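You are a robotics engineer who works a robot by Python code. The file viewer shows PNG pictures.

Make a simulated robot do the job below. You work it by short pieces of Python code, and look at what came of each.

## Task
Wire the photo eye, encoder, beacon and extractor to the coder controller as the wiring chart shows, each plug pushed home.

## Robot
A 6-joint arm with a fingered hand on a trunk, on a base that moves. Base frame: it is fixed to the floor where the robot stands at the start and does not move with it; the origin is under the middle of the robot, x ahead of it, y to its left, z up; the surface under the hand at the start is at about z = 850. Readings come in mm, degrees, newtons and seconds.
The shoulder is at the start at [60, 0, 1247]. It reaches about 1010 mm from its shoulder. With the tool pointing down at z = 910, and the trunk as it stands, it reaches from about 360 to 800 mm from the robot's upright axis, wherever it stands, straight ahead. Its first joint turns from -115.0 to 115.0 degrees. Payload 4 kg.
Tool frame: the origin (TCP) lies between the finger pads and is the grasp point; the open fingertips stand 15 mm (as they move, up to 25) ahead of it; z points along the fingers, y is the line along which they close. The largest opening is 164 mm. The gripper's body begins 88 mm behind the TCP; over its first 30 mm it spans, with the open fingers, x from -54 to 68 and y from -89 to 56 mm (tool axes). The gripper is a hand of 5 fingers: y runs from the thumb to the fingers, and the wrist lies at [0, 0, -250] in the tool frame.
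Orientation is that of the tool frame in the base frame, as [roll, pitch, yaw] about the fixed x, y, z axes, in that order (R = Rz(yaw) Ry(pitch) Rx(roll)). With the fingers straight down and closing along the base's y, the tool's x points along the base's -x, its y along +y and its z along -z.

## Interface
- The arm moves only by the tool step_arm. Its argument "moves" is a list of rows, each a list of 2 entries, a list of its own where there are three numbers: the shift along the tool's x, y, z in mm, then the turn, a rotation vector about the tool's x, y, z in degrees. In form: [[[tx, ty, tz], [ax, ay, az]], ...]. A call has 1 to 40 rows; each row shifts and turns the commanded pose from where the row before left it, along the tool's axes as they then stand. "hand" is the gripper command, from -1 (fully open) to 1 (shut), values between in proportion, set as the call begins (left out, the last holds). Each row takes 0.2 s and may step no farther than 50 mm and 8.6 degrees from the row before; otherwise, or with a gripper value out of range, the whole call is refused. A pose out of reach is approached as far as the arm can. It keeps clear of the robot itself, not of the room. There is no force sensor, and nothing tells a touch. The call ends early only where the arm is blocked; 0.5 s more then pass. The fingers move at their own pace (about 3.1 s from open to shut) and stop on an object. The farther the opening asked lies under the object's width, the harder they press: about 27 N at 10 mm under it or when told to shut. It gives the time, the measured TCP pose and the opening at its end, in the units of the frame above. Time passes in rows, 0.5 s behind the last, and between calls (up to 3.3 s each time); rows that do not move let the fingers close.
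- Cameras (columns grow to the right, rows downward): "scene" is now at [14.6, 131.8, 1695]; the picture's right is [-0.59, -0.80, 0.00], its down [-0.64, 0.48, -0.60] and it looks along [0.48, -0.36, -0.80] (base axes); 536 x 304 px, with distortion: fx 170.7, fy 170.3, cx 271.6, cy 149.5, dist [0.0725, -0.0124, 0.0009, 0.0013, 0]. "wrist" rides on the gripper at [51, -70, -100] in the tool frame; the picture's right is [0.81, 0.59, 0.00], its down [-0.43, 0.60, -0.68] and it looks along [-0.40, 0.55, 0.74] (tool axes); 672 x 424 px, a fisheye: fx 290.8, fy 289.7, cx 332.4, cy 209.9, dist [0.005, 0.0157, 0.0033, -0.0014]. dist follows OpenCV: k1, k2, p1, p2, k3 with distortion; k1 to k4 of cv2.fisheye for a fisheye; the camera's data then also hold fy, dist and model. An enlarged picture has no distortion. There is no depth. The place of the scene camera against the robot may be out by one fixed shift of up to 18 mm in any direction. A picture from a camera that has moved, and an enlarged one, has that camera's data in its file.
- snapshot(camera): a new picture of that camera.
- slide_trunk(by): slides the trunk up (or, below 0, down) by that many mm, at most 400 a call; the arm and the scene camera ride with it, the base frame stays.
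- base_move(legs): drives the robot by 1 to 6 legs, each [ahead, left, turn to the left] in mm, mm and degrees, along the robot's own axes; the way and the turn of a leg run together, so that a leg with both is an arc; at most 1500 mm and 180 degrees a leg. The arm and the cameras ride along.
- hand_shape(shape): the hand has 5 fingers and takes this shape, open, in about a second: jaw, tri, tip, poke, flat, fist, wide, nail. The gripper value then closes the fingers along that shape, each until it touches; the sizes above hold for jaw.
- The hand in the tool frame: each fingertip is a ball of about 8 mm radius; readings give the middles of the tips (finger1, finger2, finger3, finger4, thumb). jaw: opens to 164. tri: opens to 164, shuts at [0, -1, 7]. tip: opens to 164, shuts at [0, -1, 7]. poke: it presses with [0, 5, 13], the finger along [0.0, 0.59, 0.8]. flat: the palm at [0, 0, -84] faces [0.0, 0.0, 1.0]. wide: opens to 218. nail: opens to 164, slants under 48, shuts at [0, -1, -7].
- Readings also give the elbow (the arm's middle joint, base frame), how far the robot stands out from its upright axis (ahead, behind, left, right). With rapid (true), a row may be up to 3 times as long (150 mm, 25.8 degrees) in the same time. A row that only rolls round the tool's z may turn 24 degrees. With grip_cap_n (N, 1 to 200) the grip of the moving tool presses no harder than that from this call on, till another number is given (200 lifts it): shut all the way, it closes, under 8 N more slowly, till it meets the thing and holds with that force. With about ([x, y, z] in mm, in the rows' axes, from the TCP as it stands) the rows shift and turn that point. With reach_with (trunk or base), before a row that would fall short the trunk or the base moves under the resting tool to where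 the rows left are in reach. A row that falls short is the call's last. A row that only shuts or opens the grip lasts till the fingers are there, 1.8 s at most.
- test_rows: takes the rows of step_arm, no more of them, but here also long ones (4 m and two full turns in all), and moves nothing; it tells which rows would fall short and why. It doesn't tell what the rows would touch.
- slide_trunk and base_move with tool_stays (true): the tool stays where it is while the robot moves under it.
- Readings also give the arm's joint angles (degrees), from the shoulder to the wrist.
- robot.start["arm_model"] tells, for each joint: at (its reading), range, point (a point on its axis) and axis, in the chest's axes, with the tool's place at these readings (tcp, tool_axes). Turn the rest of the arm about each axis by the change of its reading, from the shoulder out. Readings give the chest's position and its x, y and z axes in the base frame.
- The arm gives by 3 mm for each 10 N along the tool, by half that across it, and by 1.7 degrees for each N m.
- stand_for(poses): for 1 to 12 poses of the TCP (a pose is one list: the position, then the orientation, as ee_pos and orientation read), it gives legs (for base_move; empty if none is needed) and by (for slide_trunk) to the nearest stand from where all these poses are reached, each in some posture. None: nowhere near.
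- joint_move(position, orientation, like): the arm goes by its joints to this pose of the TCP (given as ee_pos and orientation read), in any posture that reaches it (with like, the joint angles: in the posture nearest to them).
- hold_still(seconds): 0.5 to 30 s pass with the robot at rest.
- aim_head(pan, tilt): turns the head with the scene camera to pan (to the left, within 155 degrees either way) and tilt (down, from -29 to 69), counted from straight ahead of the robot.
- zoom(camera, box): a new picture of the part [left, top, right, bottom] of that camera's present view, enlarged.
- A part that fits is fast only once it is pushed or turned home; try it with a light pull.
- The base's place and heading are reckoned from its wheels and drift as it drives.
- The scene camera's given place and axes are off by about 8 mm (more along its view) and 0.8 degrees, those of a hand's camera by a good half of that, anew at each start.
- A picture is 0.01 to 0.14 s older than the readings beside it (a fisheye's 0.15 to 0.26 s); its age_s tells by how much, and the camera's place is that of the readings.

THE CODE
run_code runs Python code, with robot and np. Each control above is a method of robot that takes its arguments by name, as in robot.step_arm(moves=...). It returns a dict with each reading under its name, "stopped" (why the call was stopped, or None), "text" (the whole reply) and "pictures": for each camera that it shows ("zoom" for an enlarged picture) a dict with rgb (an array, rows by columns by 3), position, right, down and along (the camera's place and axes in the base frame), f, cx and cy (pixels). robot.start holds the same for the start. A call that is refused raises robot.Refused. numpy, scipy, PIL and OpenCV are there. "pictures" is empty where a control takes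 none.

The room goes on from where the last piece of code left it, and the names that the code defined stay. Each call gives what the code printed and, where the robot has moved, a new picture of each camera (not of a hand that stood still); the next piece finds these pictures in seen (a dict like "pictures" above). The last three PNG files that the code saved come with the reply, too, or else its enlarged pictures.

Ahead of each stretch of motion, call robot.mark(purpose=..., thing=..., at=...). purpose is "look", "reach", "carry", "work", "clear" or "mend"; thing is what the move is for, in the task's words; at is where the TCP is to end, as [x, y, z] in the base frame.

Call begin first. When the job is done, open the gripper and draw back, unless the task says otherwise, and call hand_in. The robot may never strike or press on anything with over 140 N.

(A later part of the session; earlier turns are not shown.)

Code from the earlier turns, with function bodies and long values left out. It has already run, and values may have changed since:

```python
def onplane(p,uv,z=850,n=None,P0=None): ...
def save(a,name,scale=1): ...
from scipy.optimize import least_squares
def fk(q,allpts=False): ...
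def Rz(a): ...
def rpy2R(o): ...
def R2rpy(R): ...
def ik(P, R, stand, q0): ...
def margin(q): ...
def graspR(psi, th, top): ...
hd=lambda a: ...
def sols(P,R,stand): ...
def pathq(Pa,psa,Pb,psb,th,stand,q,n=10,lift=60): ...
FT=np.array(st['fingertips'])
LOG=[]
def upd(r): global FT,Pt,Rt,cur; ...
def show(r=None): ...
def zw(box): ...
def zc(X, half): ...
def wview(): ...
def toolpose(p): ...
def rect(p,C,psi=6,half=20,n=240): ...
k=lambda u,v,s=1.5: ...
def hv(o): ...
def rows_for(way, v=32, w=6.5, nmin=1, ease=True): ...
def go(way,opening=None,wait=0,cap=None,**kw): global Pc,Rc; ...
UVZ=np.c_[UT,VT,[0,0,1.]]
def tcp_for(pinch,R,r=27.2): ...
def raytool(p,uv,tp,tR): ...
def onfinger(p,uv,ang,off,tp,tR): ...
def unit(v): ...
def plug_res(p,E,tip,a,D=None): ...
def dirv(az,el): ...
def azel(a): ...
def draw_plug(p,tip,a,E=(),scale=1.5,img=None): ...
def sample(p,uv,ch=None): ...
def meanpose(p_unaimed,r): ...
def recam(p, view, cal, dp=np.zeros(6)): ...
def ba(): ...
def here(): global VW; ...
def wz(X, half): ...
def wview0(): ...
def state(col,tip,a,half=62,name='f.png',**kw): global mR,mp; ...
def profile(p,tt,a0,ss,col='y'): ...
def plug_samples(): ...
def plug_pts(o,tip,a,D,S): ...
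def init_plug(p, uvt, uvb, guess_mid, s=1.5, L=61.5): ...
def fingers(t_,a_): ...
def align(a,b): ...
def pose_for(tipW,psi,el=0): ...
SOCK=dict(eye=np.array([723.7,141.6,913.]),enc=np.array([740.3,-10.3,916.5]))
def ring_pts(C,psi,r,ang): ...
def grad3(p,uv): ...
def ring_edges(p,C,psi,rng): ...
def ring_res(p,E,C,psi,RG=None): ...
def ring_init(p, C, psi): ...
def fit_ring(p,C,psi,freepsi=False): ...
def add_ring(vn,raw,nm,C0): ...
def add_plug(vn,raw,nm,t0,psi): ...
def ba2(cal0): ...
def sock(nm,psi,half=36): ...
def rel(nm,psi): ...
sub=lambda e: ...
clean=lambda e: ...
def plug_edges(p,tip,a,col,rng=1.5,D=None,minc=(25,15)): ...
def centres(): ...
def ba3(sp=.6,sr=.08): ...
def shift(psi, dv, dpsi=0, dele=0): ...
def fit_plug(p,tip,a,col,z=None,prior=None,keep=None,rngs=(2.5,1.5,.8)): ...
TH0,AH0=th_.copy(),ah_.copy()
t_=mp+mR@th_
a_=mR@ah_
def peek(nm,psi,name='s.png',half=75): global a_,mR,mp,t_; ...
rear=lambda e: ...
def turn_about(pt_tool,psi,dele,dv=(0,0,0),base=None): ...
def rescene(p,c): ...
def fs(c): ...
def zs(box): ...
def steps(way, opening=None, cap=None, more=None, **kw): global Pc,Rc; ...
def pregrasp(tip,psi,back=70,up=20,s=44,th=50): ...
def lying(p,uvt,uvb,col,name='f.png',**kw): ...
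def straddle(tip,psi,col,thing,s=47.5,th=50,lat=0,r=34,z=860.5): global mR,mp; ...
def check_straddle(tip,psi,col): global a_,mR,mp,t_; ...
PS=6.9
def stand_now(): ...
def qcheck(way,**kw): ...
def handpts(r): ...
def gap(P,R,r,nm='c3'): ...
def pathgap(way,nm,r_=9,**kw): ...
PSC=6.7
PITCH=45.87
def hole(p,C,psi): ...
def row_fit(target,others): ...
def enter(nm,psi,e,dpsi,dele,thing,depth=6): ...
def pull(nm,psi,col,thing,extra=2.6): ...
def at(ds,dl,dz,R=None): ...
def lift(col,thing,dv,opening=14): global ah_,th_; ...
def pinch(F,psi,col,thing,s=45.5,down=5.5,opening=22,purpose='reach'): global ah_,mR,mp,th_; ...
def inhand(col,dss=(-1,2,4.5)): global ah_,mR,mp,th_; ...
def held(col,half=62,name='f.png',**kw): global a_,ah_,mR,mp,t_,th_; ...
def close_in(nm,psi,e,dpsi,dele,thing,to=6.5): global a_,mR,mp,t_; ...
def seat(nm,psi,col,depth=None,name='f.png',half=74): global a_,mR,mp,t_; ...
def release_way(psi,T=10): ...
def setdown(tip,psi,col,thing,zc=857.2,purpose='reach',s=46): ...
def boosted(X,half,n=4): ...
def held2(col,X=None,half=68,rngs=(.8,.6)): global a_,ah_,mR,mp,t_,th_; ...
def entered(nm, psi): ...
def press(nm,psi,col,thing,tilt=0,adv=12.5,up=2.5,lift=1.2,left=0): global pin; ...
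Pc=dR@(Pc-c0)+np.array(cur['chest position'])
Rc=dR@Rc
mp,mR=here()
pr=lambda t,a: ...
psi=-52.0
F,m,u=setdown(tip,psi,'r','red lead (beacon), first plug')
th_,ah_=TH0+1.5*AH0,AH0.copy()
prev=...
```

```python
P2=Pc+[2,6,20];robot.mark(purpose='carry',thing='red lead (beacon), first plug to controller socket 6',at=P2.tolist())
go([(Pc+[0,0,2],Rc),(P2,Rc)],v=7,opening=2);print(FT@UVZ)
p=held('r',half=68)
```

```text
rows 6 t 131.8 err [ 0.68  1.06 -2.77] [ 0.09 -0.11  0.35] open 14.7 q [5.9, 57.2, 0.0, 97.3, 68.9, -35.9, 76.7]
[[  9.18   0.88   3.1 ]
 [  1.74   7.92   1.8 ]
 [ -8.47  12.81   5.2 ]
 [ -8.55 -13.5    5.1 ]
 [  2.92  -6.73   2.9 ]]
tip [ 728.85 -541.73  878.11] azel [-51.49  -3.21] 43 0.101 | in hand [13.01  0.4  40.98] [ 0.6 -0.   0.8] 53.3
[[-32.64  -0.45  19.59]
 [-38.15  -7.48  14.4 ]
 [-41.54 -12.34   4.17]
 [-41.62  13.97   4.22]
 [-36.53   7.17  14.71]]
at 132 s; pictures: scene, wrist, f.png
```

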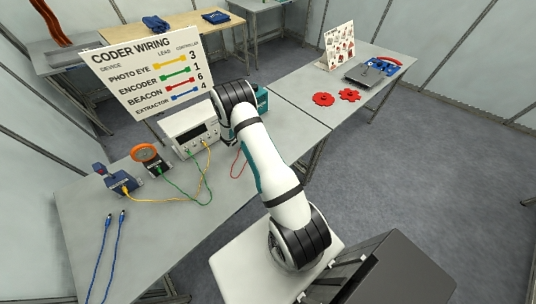

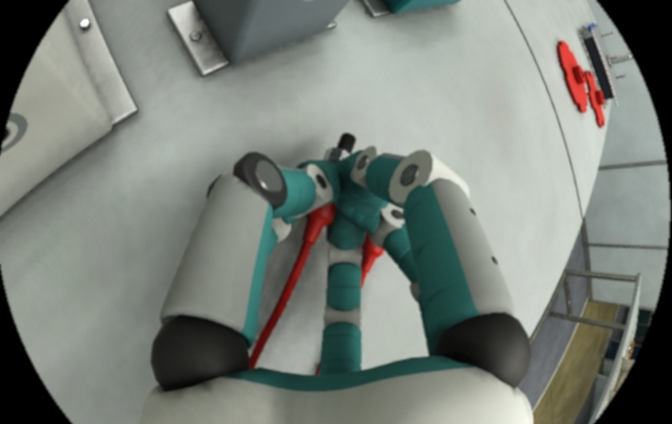

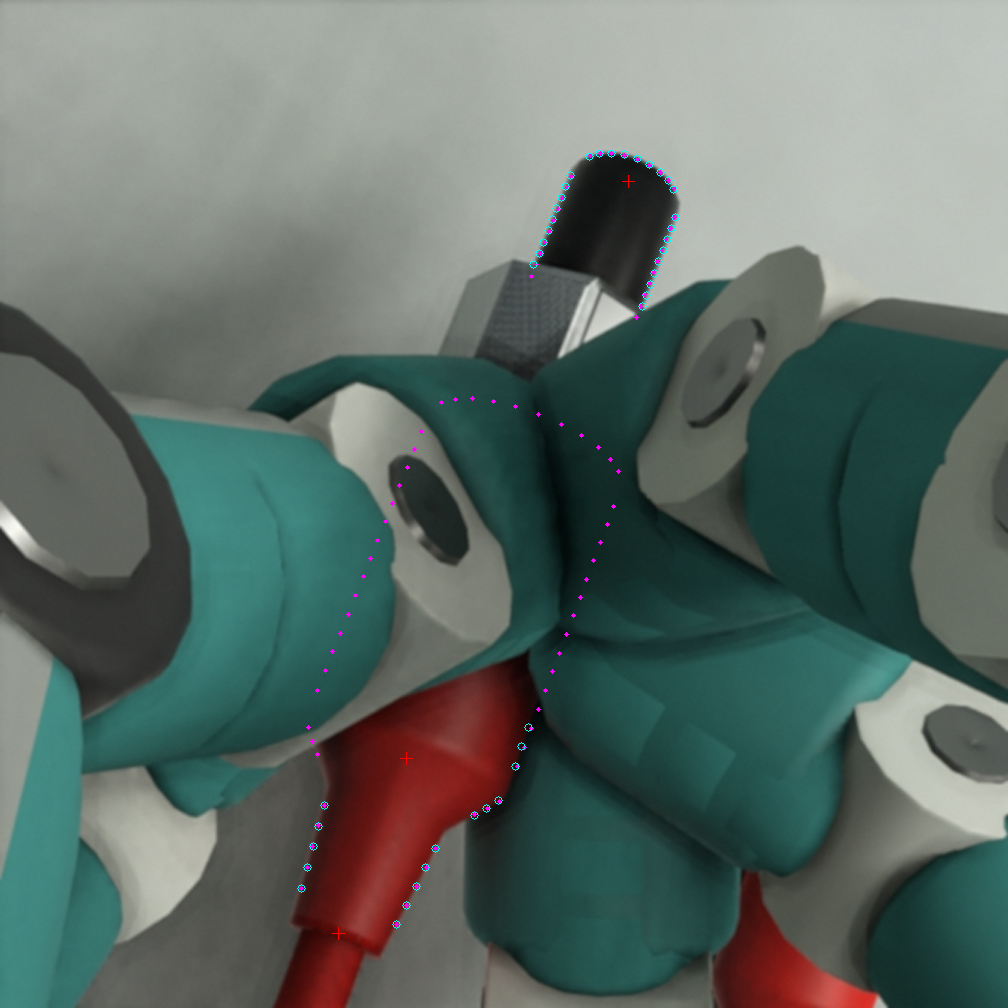

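```python
th_=0.5*(th_+UVZ@np.array([14.5,.4,39.3]));print(th_@UVZ)
Pe,Re=pose_for(SOCK['c6']-20*hd(PSC)+[0,0,1.5],PSC,0)
Pm,Rm=pose_for([743,-475,908],-23,-1)
way=[(Pm,Rm),(Pe,Re)]
Q=qcheck(way,v=28,w=6.5);pathgap(way,'c6',v=28,w=6.5)
robot.mark(purpose='carry',thing='red lead (beacon), first plug to controller socket 6',at=Pe.tolist())
go(way,v=28,w=6.5);print(FT@UVZ)
p=held('r',half=68,rngs=(1.5,.8));ps=sock('c6',PSC);e=rel('c6',PSC);save(ps,'s.png')
```

```text
[13.75  0.4  40.14]
q min [  6.  49.  99. -31. -35.  78.] max [ 15.  56. 111.  67. -33. 122.] step [ 1.  2.  3. 10.  1.  5.]
least gap to the face 42.3
rows 12 t 134.7 err [ 0.09 -0.36 -3.05] [ 0.07  0.13 -0.08] open 14.6 q [14.5, 50.0, 0.0, 108.6, -31.5, -33.9, 121.9]
[[  9.18   0.88   3.1 ]
 [  1.74   7.92   1.8 ]
 [ -8.47  12.81   5.2 ]
 [ -8.55 -13.5    5.1 ]
 [  2.92  -6.73   2.9 ]]
tip [ 763.67 -398.5   914.64] azel [ 6.22 -2.68] 43 0.078 | in hand [12.28  0.23 41.12] [0.56 0.01 0.83] 55.8
[[-33.17  -0.86  18.83]
 [-38.39  -7.94  13.42]
 [-41.29 -12.85   3.06]
 [-41.59  13.46   3.06]
 [-36.91   6.72  13.78]]
socket c6 [ 785.29 -394.58  916.47] 132 0.59
tip - socket (along,left,up) [-21.93  -1.37  -1.83] axis [-0.48 -2.68]
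at 135 s; pictures: scene, wrist, f.png, s.png
```

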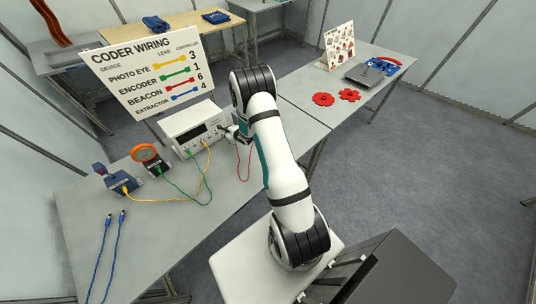

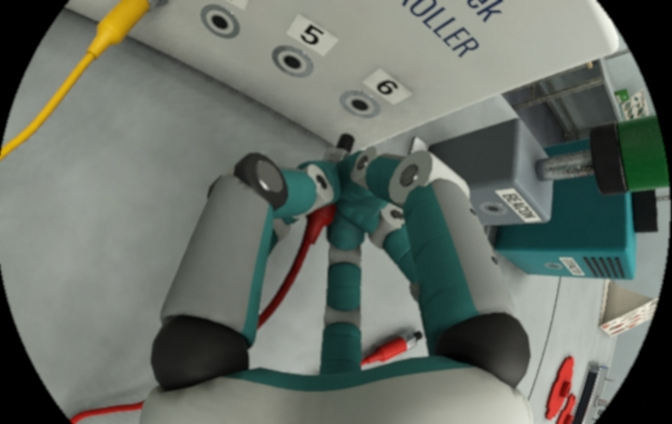

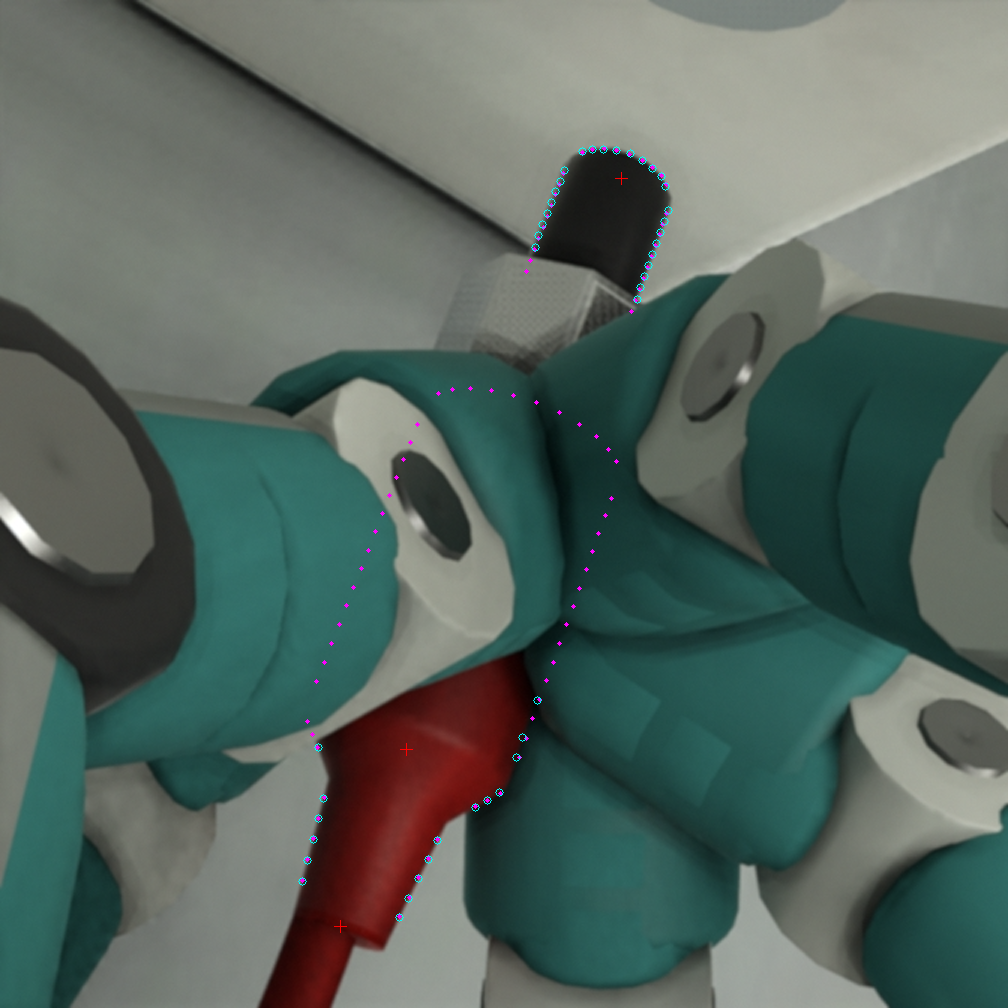

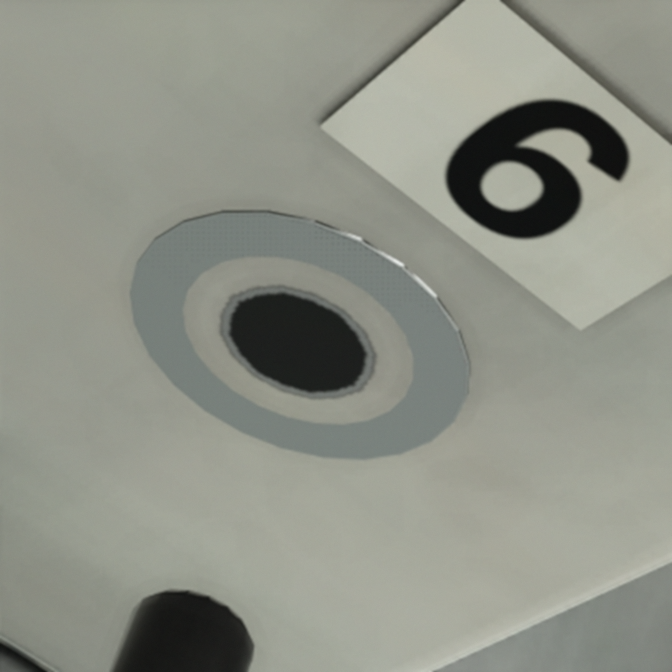

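```python
x=row_fit(6,[5]);print(x-SOCK['c6'])
try:
    x=row_fit(6,[5,4]);print(x-SOCK['c6'])
except Exception as ex: print(ex)
for i in range(3):
    t2,a2,E,sd=fit_plug(wz(t_-30*a_,68),t_,a_,'r',rngs=(1.,.7));av=(mR.T@a2)@UVZ;print((mR.T@(t2-mp))@UVZ,av,np.degrees(np.arctan2(av[2],av[0])).round(1),len(E),round(sd,3),fingers(t2,a2)[2:4].mean(0))
held2('r');e=rel('c6',PSC)
```

```text
hole 6 5.02 hole 5 5.07
row fit [ 784.99 -394.48  916.77] 0.16
[-0.3  0.1  0.3]
 hole 6 5.02 hole 5 5.07-4 is not a number from 0 to 424
[12.27  0.24 41.19] [0.57 0.   0.82] 55.5 43 0.078 [-41.47   0.41   3.32]
[12.28  0.24 41.16] [0.57 0.01 0.82] 55.6 42 0.079 [-41.46   0.36   3.21]
[12.28  0.24 41.18] [0.57 0.   0.82] 55.5 43 0.079 [-41.47   0.4    3.31]
45 0 0.188 in hand [12.31  0.26 41.14] [0.57 0.   0.82] 55.3
[[-41.34 -12.68   3.4 ]
 [-41.55  13.63   3.4 ]]
tip - socket (along,left,up) [-21.89  -1.4   -1.82] axis [-0.29 -2.19]
at 135 s; pictures: f.png
```

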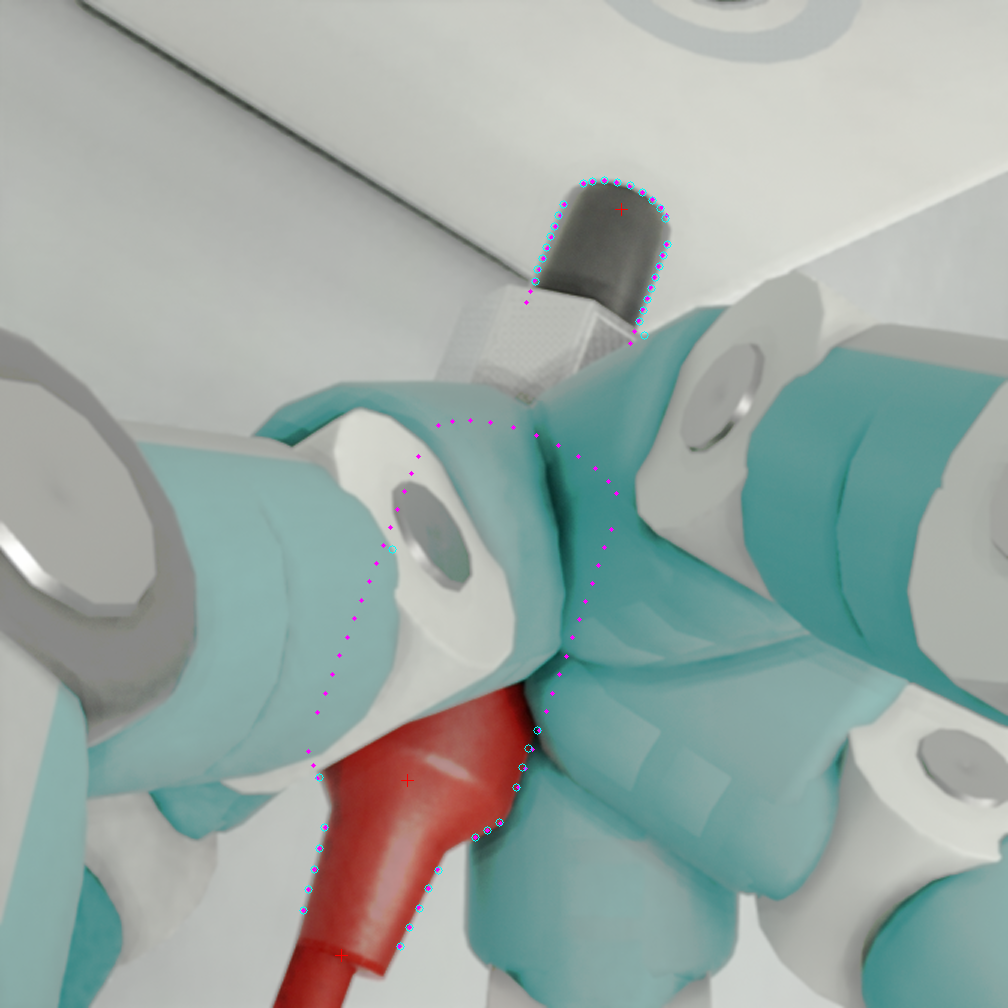

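```python
TN='red lead (beacon), first plug to controller socket 6'
SOCK['c6']=np.array([785.1,-394.5,916.65]);e=rel('c6',PSC)
for nm in('bea','ext'):
    p=wz(SOCK[nm],24);C,ps,E,sd=fit_ring(p,SOCK[nm],PS);print(nm,C,C-SOCK[nm],len(E),round(sd,2));globals()['V_'+nm]=(p,C)
e=close_in('c6',PSC,e,.35,2.0,TN,to=8)
p=held('r',half=68,rngs=(1.2,.8));ps=sock('c6',PSC);e=rel('c6',PSC);x=row_fit(6,[5]);save(ps,'s.png')
```

```text
tip - socket (along,left,up) [-21.71  -1.51  -1.99] axis [-0.29 -2.19]
bea [ 802.66 -538.44  916.92] [-0.94  3.16 -1.08] 132 0.34
ext [ 823.1  -707.14  917.33] [ 0.    4.46 -0.67] 132 0.15
rows 4 t 135.8 err [-0.09 -0.35 -2.82] [ 0.13 -0.17 -0.04] open 14.5 q [14.3, 51.5, 0.0, 106.8, -31.0, -36.0, 121.5]
tip - socket (along,left,up) [-8.27  0.7   0.53] axis [0.11 0.1 ]
tip [ 776.78 -394.76  917.06] azel [ 6.57 -0.37] 42 0.069 | in hand [12.2   0.25 41.2 ] [0.56 0.01 0.83] 55.7
[[-33.18  -0.91  18.96]
 [-38.4   -7.99  13.52]
 [-41.3  -12.87   3.16]
 [-41.62  13.44   3.21]
 [-36.93   6.67  13.91]]
socket c6 [ 784.36 -395.03  917.26] 36 0.73
tip - socket (along,left,up) [-7.5   1.15 -0.21] axis [-0.13 -0.37]
 hole 6 4.97 hole 5 5.03
row fit [ 784.62 -395.21  916.81] 0.01
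at 136 s; pictures: scene, wrist, f.png, s.png
```

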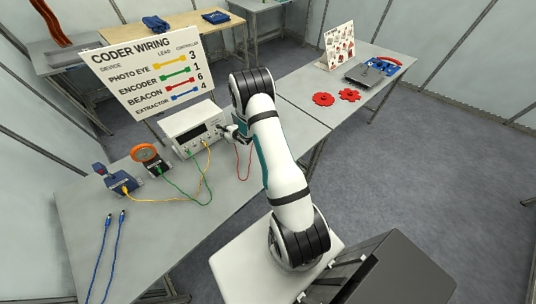

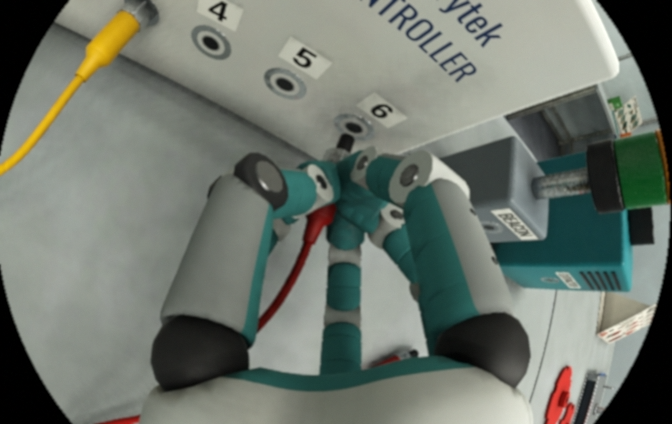

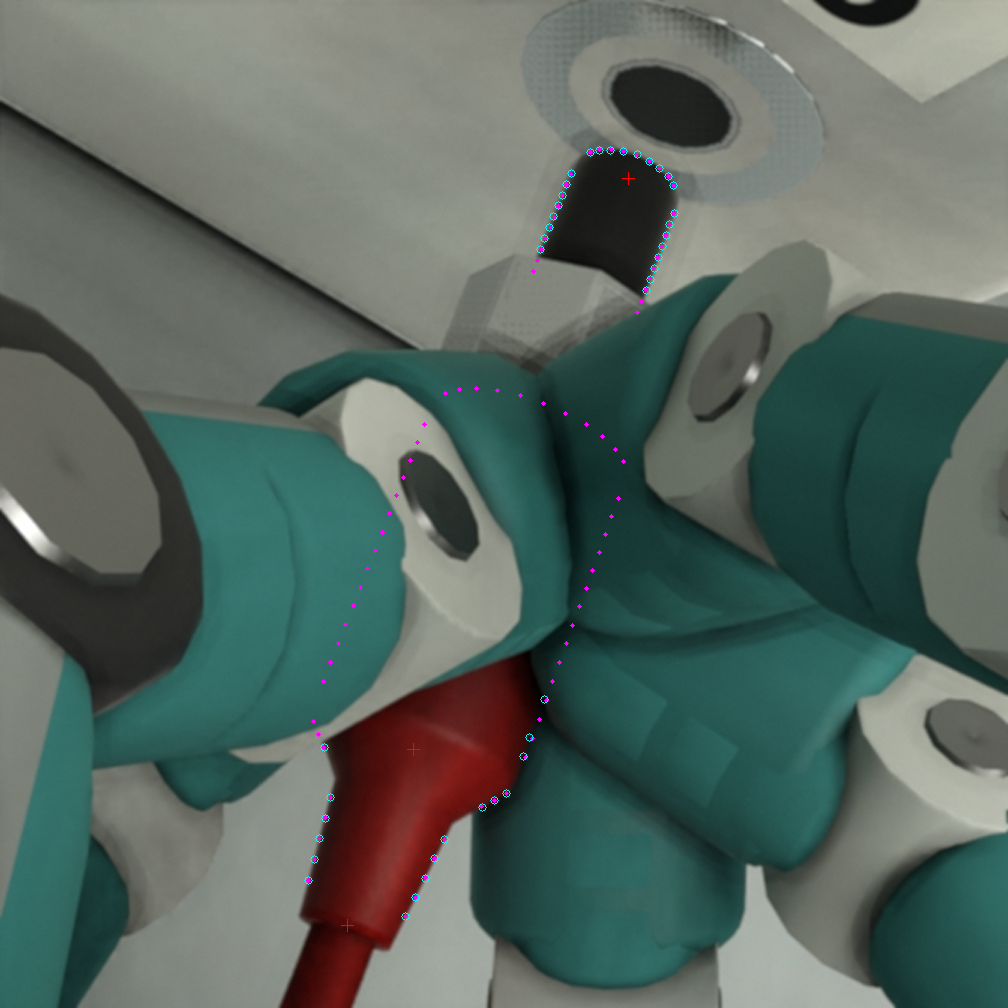

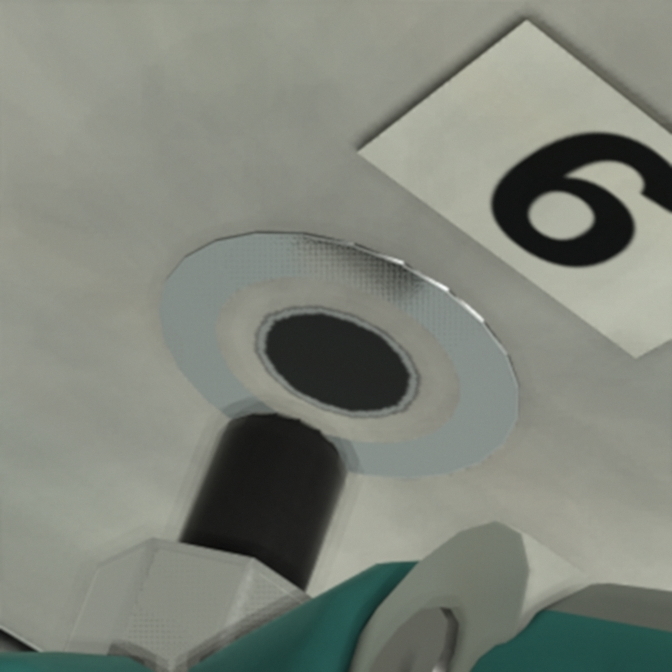

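```python
x=row_fit(6,[5,4]);SOCK['c6']=x;e=rel('c6',PSC)
p=enter('c6',PSC,e,0.1,0.2,TN);print(entered('c6',PSC),(Pc-mp)@hd(PSC))
```

```text
hole 6 4.97 hole 5 5.03 hole 4 5.01
row fit [ 784.59 -395.19  916.86] 0.05
tip - socket (along,left,up) [-7.71  1.34  0.19] axis [-0.13 -0.37]
rows 7 t 137.5 err [-6.53  0.66 -2.69] [0.2  0.42 0.08] open 15.2 q [13.9, 52.3, 0.0, 104.7, -31.8, -34.3, 122.9]
[[  8.49   1.39   1.9 ]
 [  0.82   8.15   1.2 ]
 [ -8.47  12.81   5.2 ]
 [ -8.55 -13.5    5.1 ]
 [  2.17  -5.71   1.5 ]]
tip - socket (along,left,up) [0.44 0.84 0.52] axis [-0.03 -0.73]
False 6.252508533563382
at 138 s; pictures: scene, wrist, s.png
```

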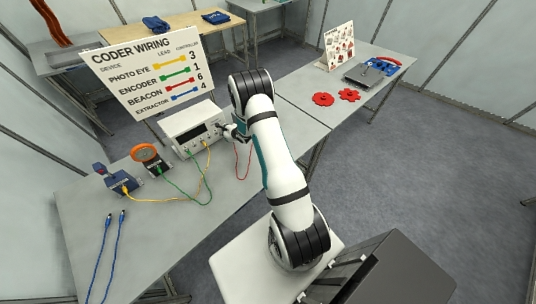

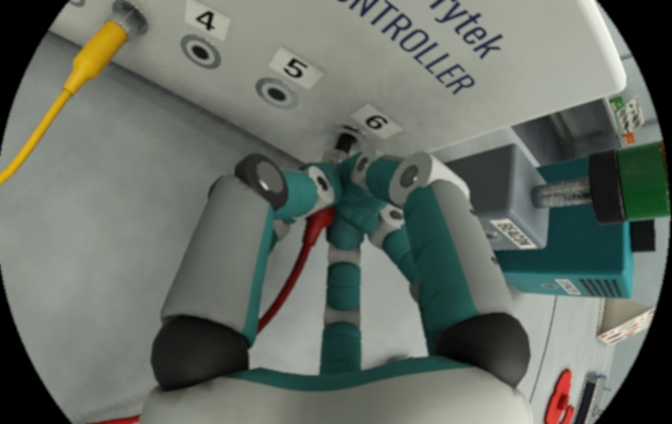

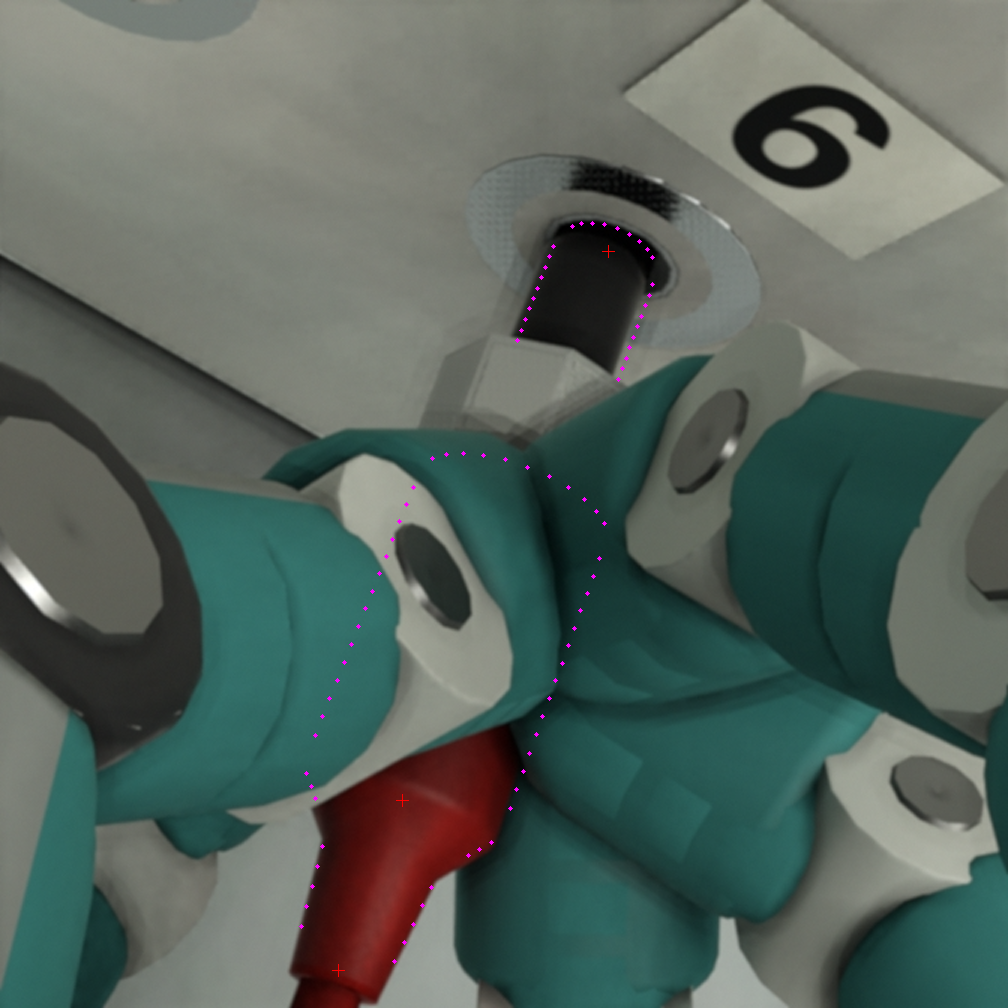

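```python
x=row_fit(5,[4]);print('c6 from row',x+PITCH*hd(PSC-90),SOCK['c6'])
p=boosted(SOCK['c6']-4*hd(PSC),26);save(draw_plug(p,t_,a_,scale=1.5),'s.png');save(p,'f.png',1.5)
print(mp-Pc,(mp-Pc)@np.c_[hd(PSC),hd(PSC+90),[0,0,1]])
```

```text
hole 5 5.03 hole 4 5.03
row fit [ 778.73 -349.14  917.95] 0.03
c6 from row [ 784.09 -394.7   917.95] [ 784.59 -395.19  916.86]
[-6.36  0.52 -2.17] [-6.25  1.25 -2.17]
at 138 s; pictures: s.png, f.png
```

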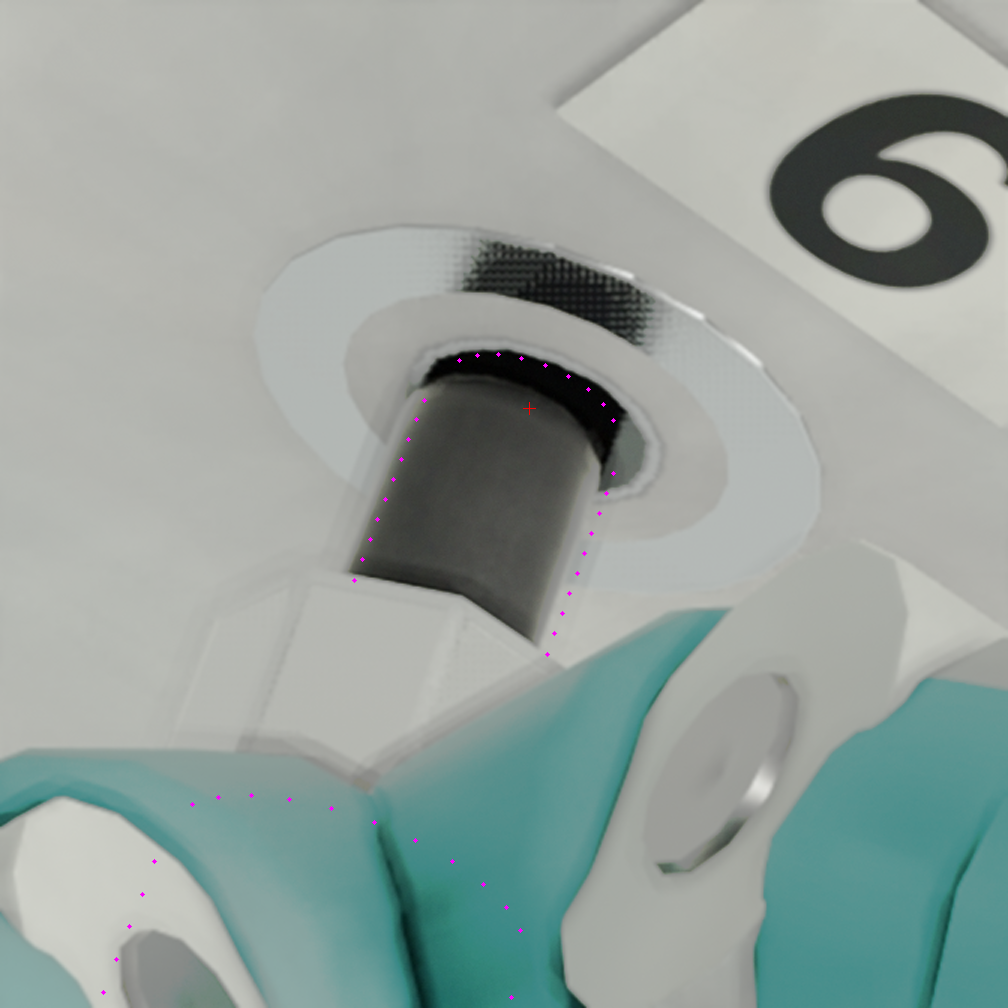

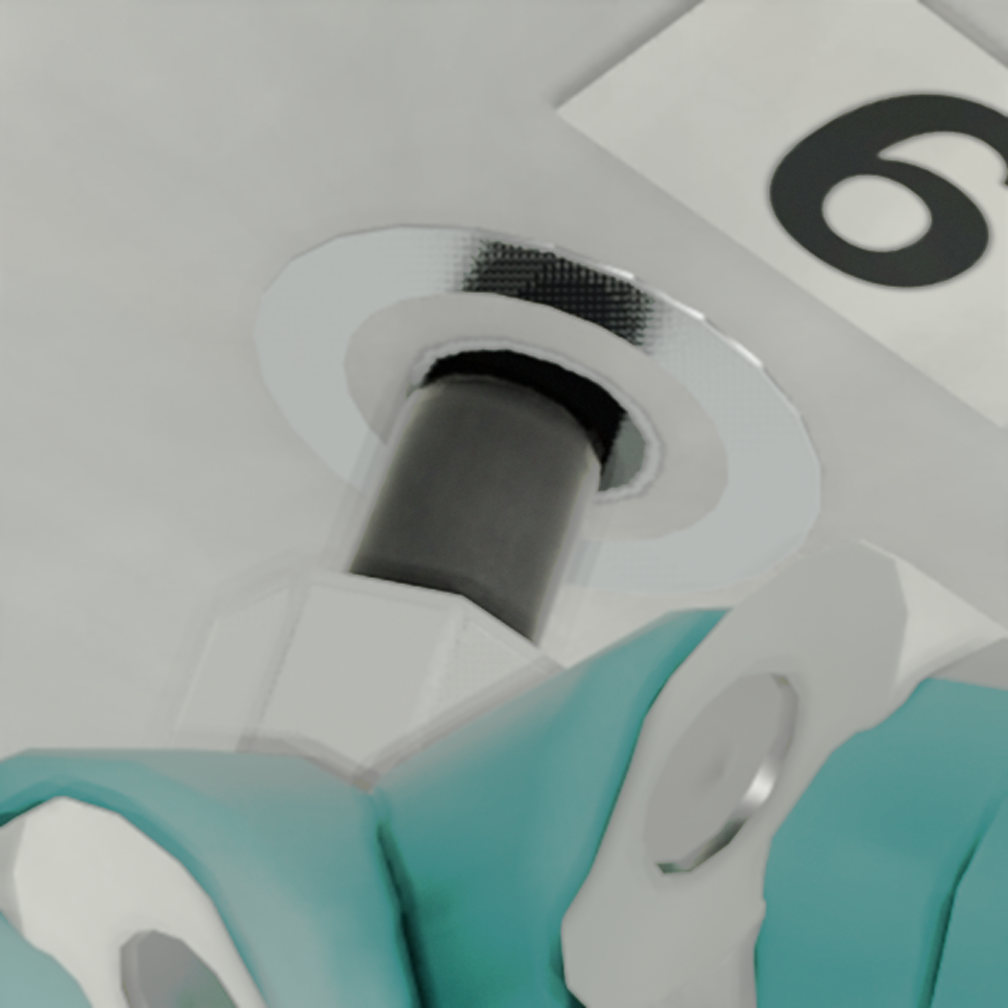

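```python
B_=np.c_[hd(PSC),hd(PSC+90),[0,0,1]];C=SOCK['c6']
def circ(pts,r=None,dep=0):
    X=np.array([(onplane(p,k(*q),n=hd(PSC),P0=C+dep*hd(PSC))-C)@B_ for q in pts])[:,1:]
    s=least_squares(lambda x:np.linalg.norm(X-x[:2],axis=1)-(r or x[2]),[0,0,5.]);return s.x.round(2),np.abs(s.fun).max().round(2)
print('hole',circ([(420,385),(440,360),(490,349),(550,362),(600,390),(635,422),(649,455),(635,484),(605,492)]))
print('ring in',circ([(345,365),(375,312),(450,292),(560,310),(660,365),(715,425),(727,480),(690,530),(630,540),(365,420)]))
for dep in(-.5,0,.5,1): print('nose',dep,circ([(418,392),(440,379),(470,374),(510,380),(550,396),(580,420),(598,448),(600,470)],4.25,dep))
im=rect(p,C,PSC,half=14,n=700);save(im,'f.png')
```

```text
hole (array([0.33, 0.29, 5.01]), np.float64(0.16))
ring in (array([0.39, 0.58, 8.45]), np.float64(0.16))
nose -0.5 (array([ 0.82, -0.76,  5.  ]), np.float64(0.1))
nose 0 (array([ 0.52, -1.51,  5.  ]), np.float64(0.1))
nose 0.5 (array([ 0.21, -2.26,  5.  ]), np.float64(0.09))
nose 1 (array([-0.09, -3.01,  5.  ]), np.float64(0.08))
at 138 s; pictures: f.png
```

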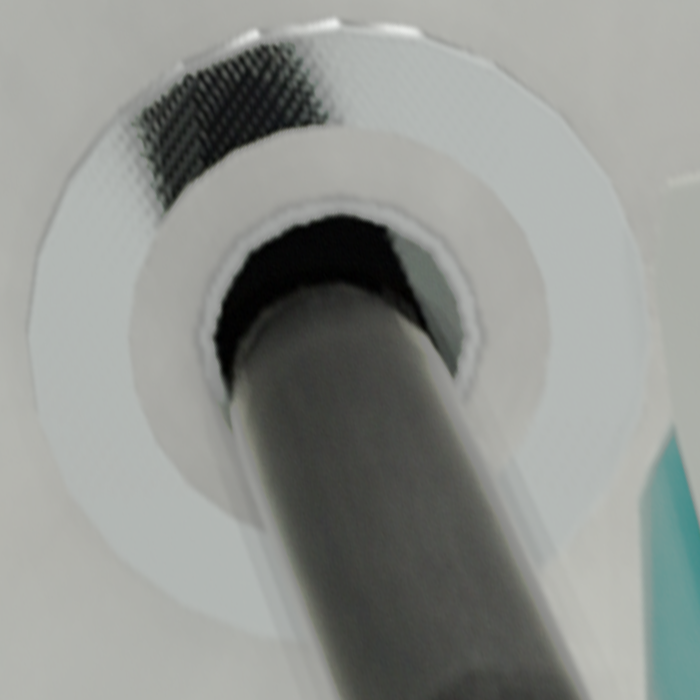

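```python
way=[shift(PSC,[-4,0,0]),shift(PSC,[-7.2,0,.6]),shift(PSC,[-7.6,0,1.8])]
robot.mark(purpose='mend',thing=TN,at=way[-1][0].tolist());steps(way)
p=held('r',half=68,rngs=(1.2,.8));x=row_fit(5,[4]);print('c6 from row',x+PITCH*hd(PSC-90),SOCK['c6']);e=rel('c6',PSC);print((mp-Pc)@B_)
p=boosted(SOCK['c6']-4*hd(PSC),26);save(draw_plug(p,t_,a_,scale=1.5),'s.png')
```

```text
rows 3 t 138.6 err [ 0.72  0.75 -1.39] [ 0.06 -0.06  0.06] open 14.8 q [14.0, 51.8, 0.0, 105.5, -31.3, -35.1, 122.3]
tip [ 783.67 -394.86  919.18] azel [8.06 1.12] 39 0.118 | in hand [11.85 -0.4  40.99] [ 0.58 -0.02  0.81] 54.3
[[-32.88  -0.8   20.91]
 [-37.56  -7.63  14.55]
 [-41.14 -12.51   4.34]
 [-40.82  13.8    4.36]
 [-37.63   5.94  15.16]]
 hole 5 5.06 hole 4 5.05
row fit [ 778.33 -350.63  918.42] 0.03
c6 from row [ 783.68 -396.19  918.42] [ 784.59 -395.19  916.86]
tip - socket (along,left,up) [-0.87  0.44  2.32] axis [1.36 1.12]
[ 0.31  0.26 -2.33]
at 139 s; pictures: scene, wrist, f.png, s.png
```

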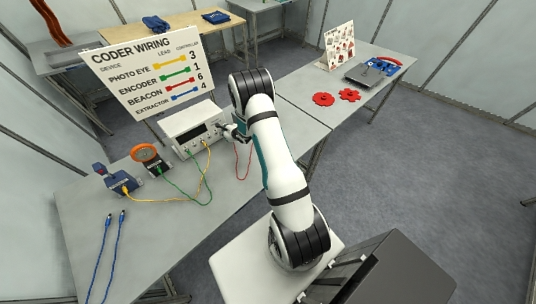

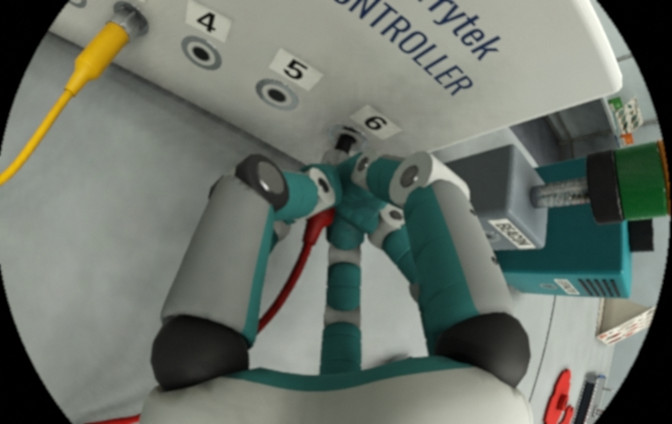

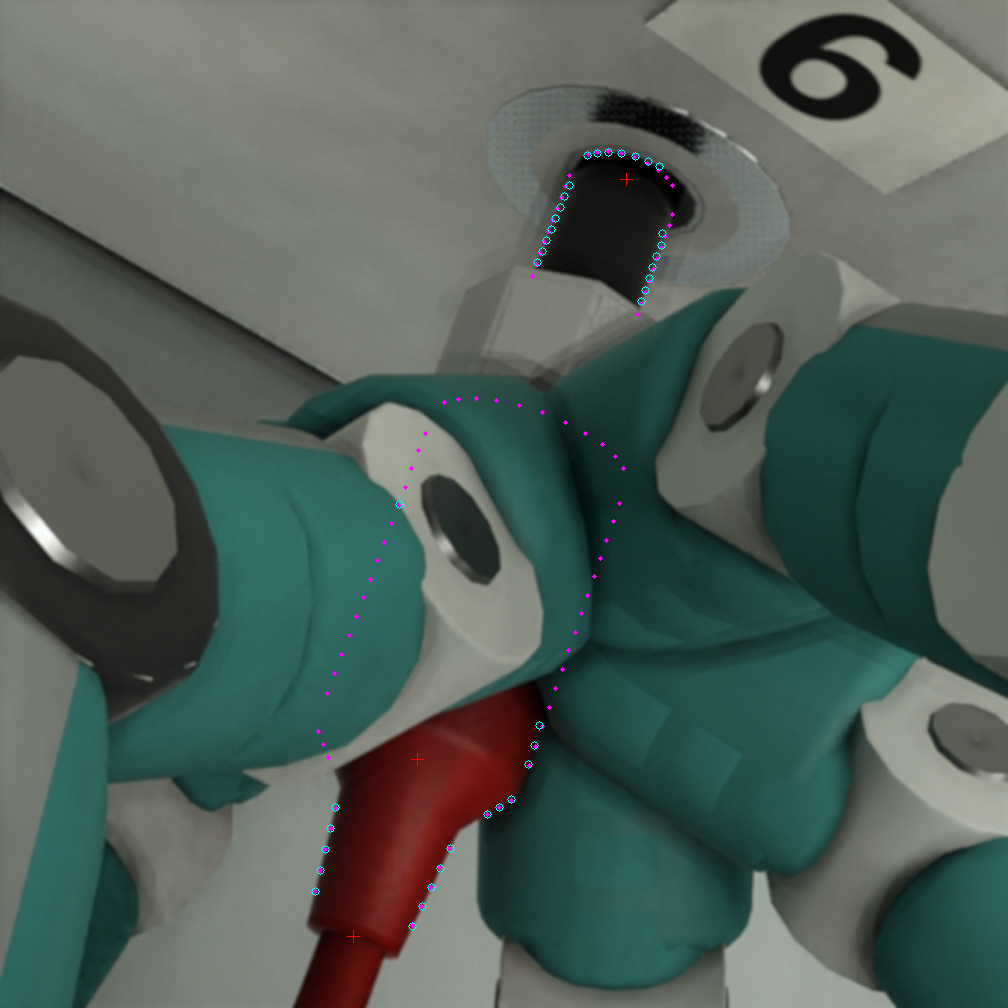

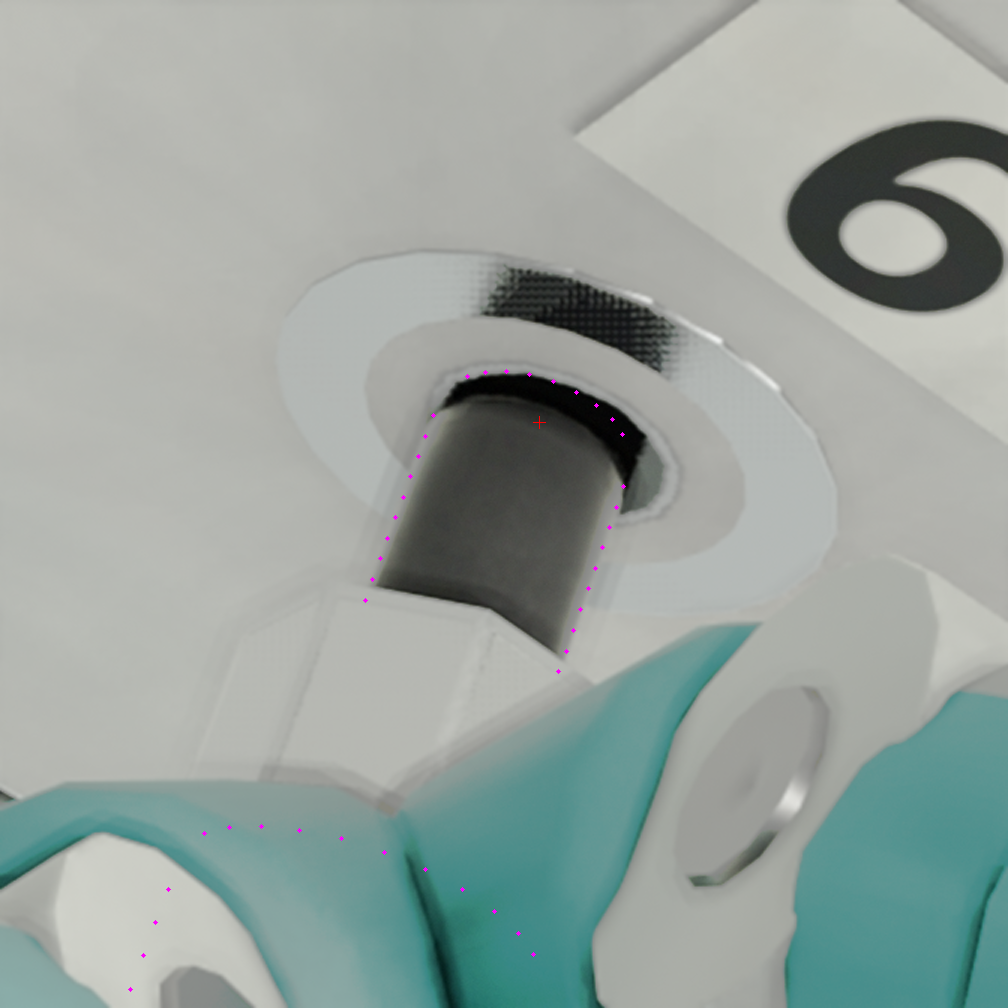

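```python
C=SOCK['c6']
print('hole',circ([(440,408),(460,383),(510,372),(570,386),(620,413),(655,447),(667,478),(654,506),(622,514)]))
for dep in(-1.5,-1,-.5,0): print('nose',dep,circ([(440,410),(465,399),(490,396),(530,403),(570,419),(600,442),(620,470),(623,495)],4.25,dep))
im=rect(p,C,PSC,half=14,n=700);save(im,'f.png')
print((p['position']-C)@B_)
```

```text
hole (array([-1.5 , -0.07,  5.04]), np.float64(0.18))
nose -1.5 (array([-0.42,  0.48,  5.  ]), np.float64(0.07))
nose -1 (array([-0.72, -0.26,  5.  ]), np.float64(0.1))
nose -0.5 (array([-1.02, -1.  ,  5.  ]), np.float64(0.12))
nose 0 (array([-1.33, -1.74,  5.  ]), np.float64(0.14))
[-85.92  52.27 130.89]
at 139 s; pictures: f.png
```

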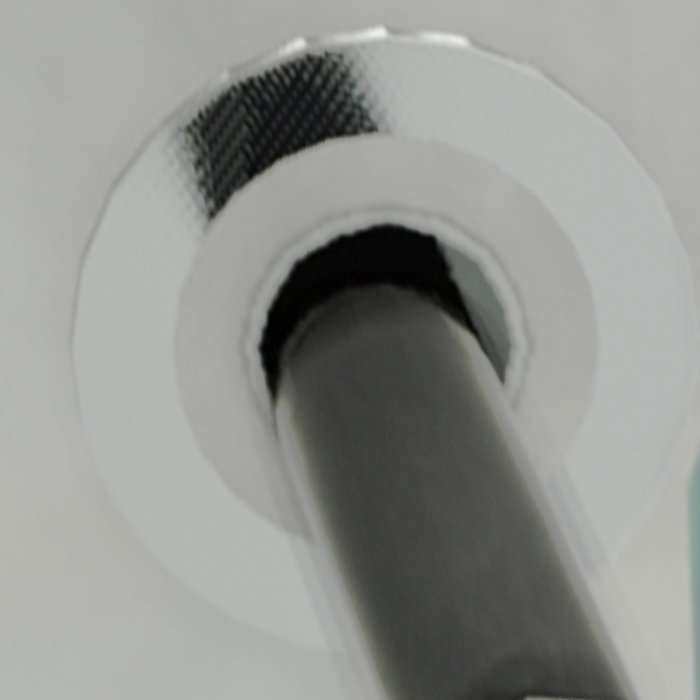

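```python
SOCK['c6']=C+B_@np.array([0,-1.5,-.07])
th_=UVZ@np.array([12.0,-0.2,40.5]);ah_=unit(UVZ@np.array([.57,-.01,.82]))
way=[shift(PSC,[0,-.6,.3]),shift(PSC,[2,-.6,.4]),shift(PSC,[4.5,-.6,.5]),shift(PSC,[7,-.6,.6])]
robot.mark(purpose='work',thing=TN,at=way[-1][0].tolist());steps(way)
p=peek('c6',PSC,half=70);print((mp-Pc)@B_)
p=boosted(SOCK['c6']-4*hd(PSC),26);save(p,'f.png',1.5)
```

```text
rows 4 t 139.8 err [-1.7   1.23 -3.09] [0.26 0.08 0.11] open 14.6 q [13.9, 52.5, 0.0, 104.1, -31.9, -34.4, 123.0]
[[  9.68   0.94   2.1 ]
 [ -0.23   7.18   2.3 ]
 [ -8.47  12.81   5.2 ]
 [ -8.55 -13.5    5.1 ]
 [  2.17  -5.71   1.5 ]]
tip - socket (along,left,up) [4.9  1.56 2.25] axis [1.02 0.17]
[-0.59  0.61 -3.41]
at 140 s; pictures: scene, wrist, s.png, f.png
```

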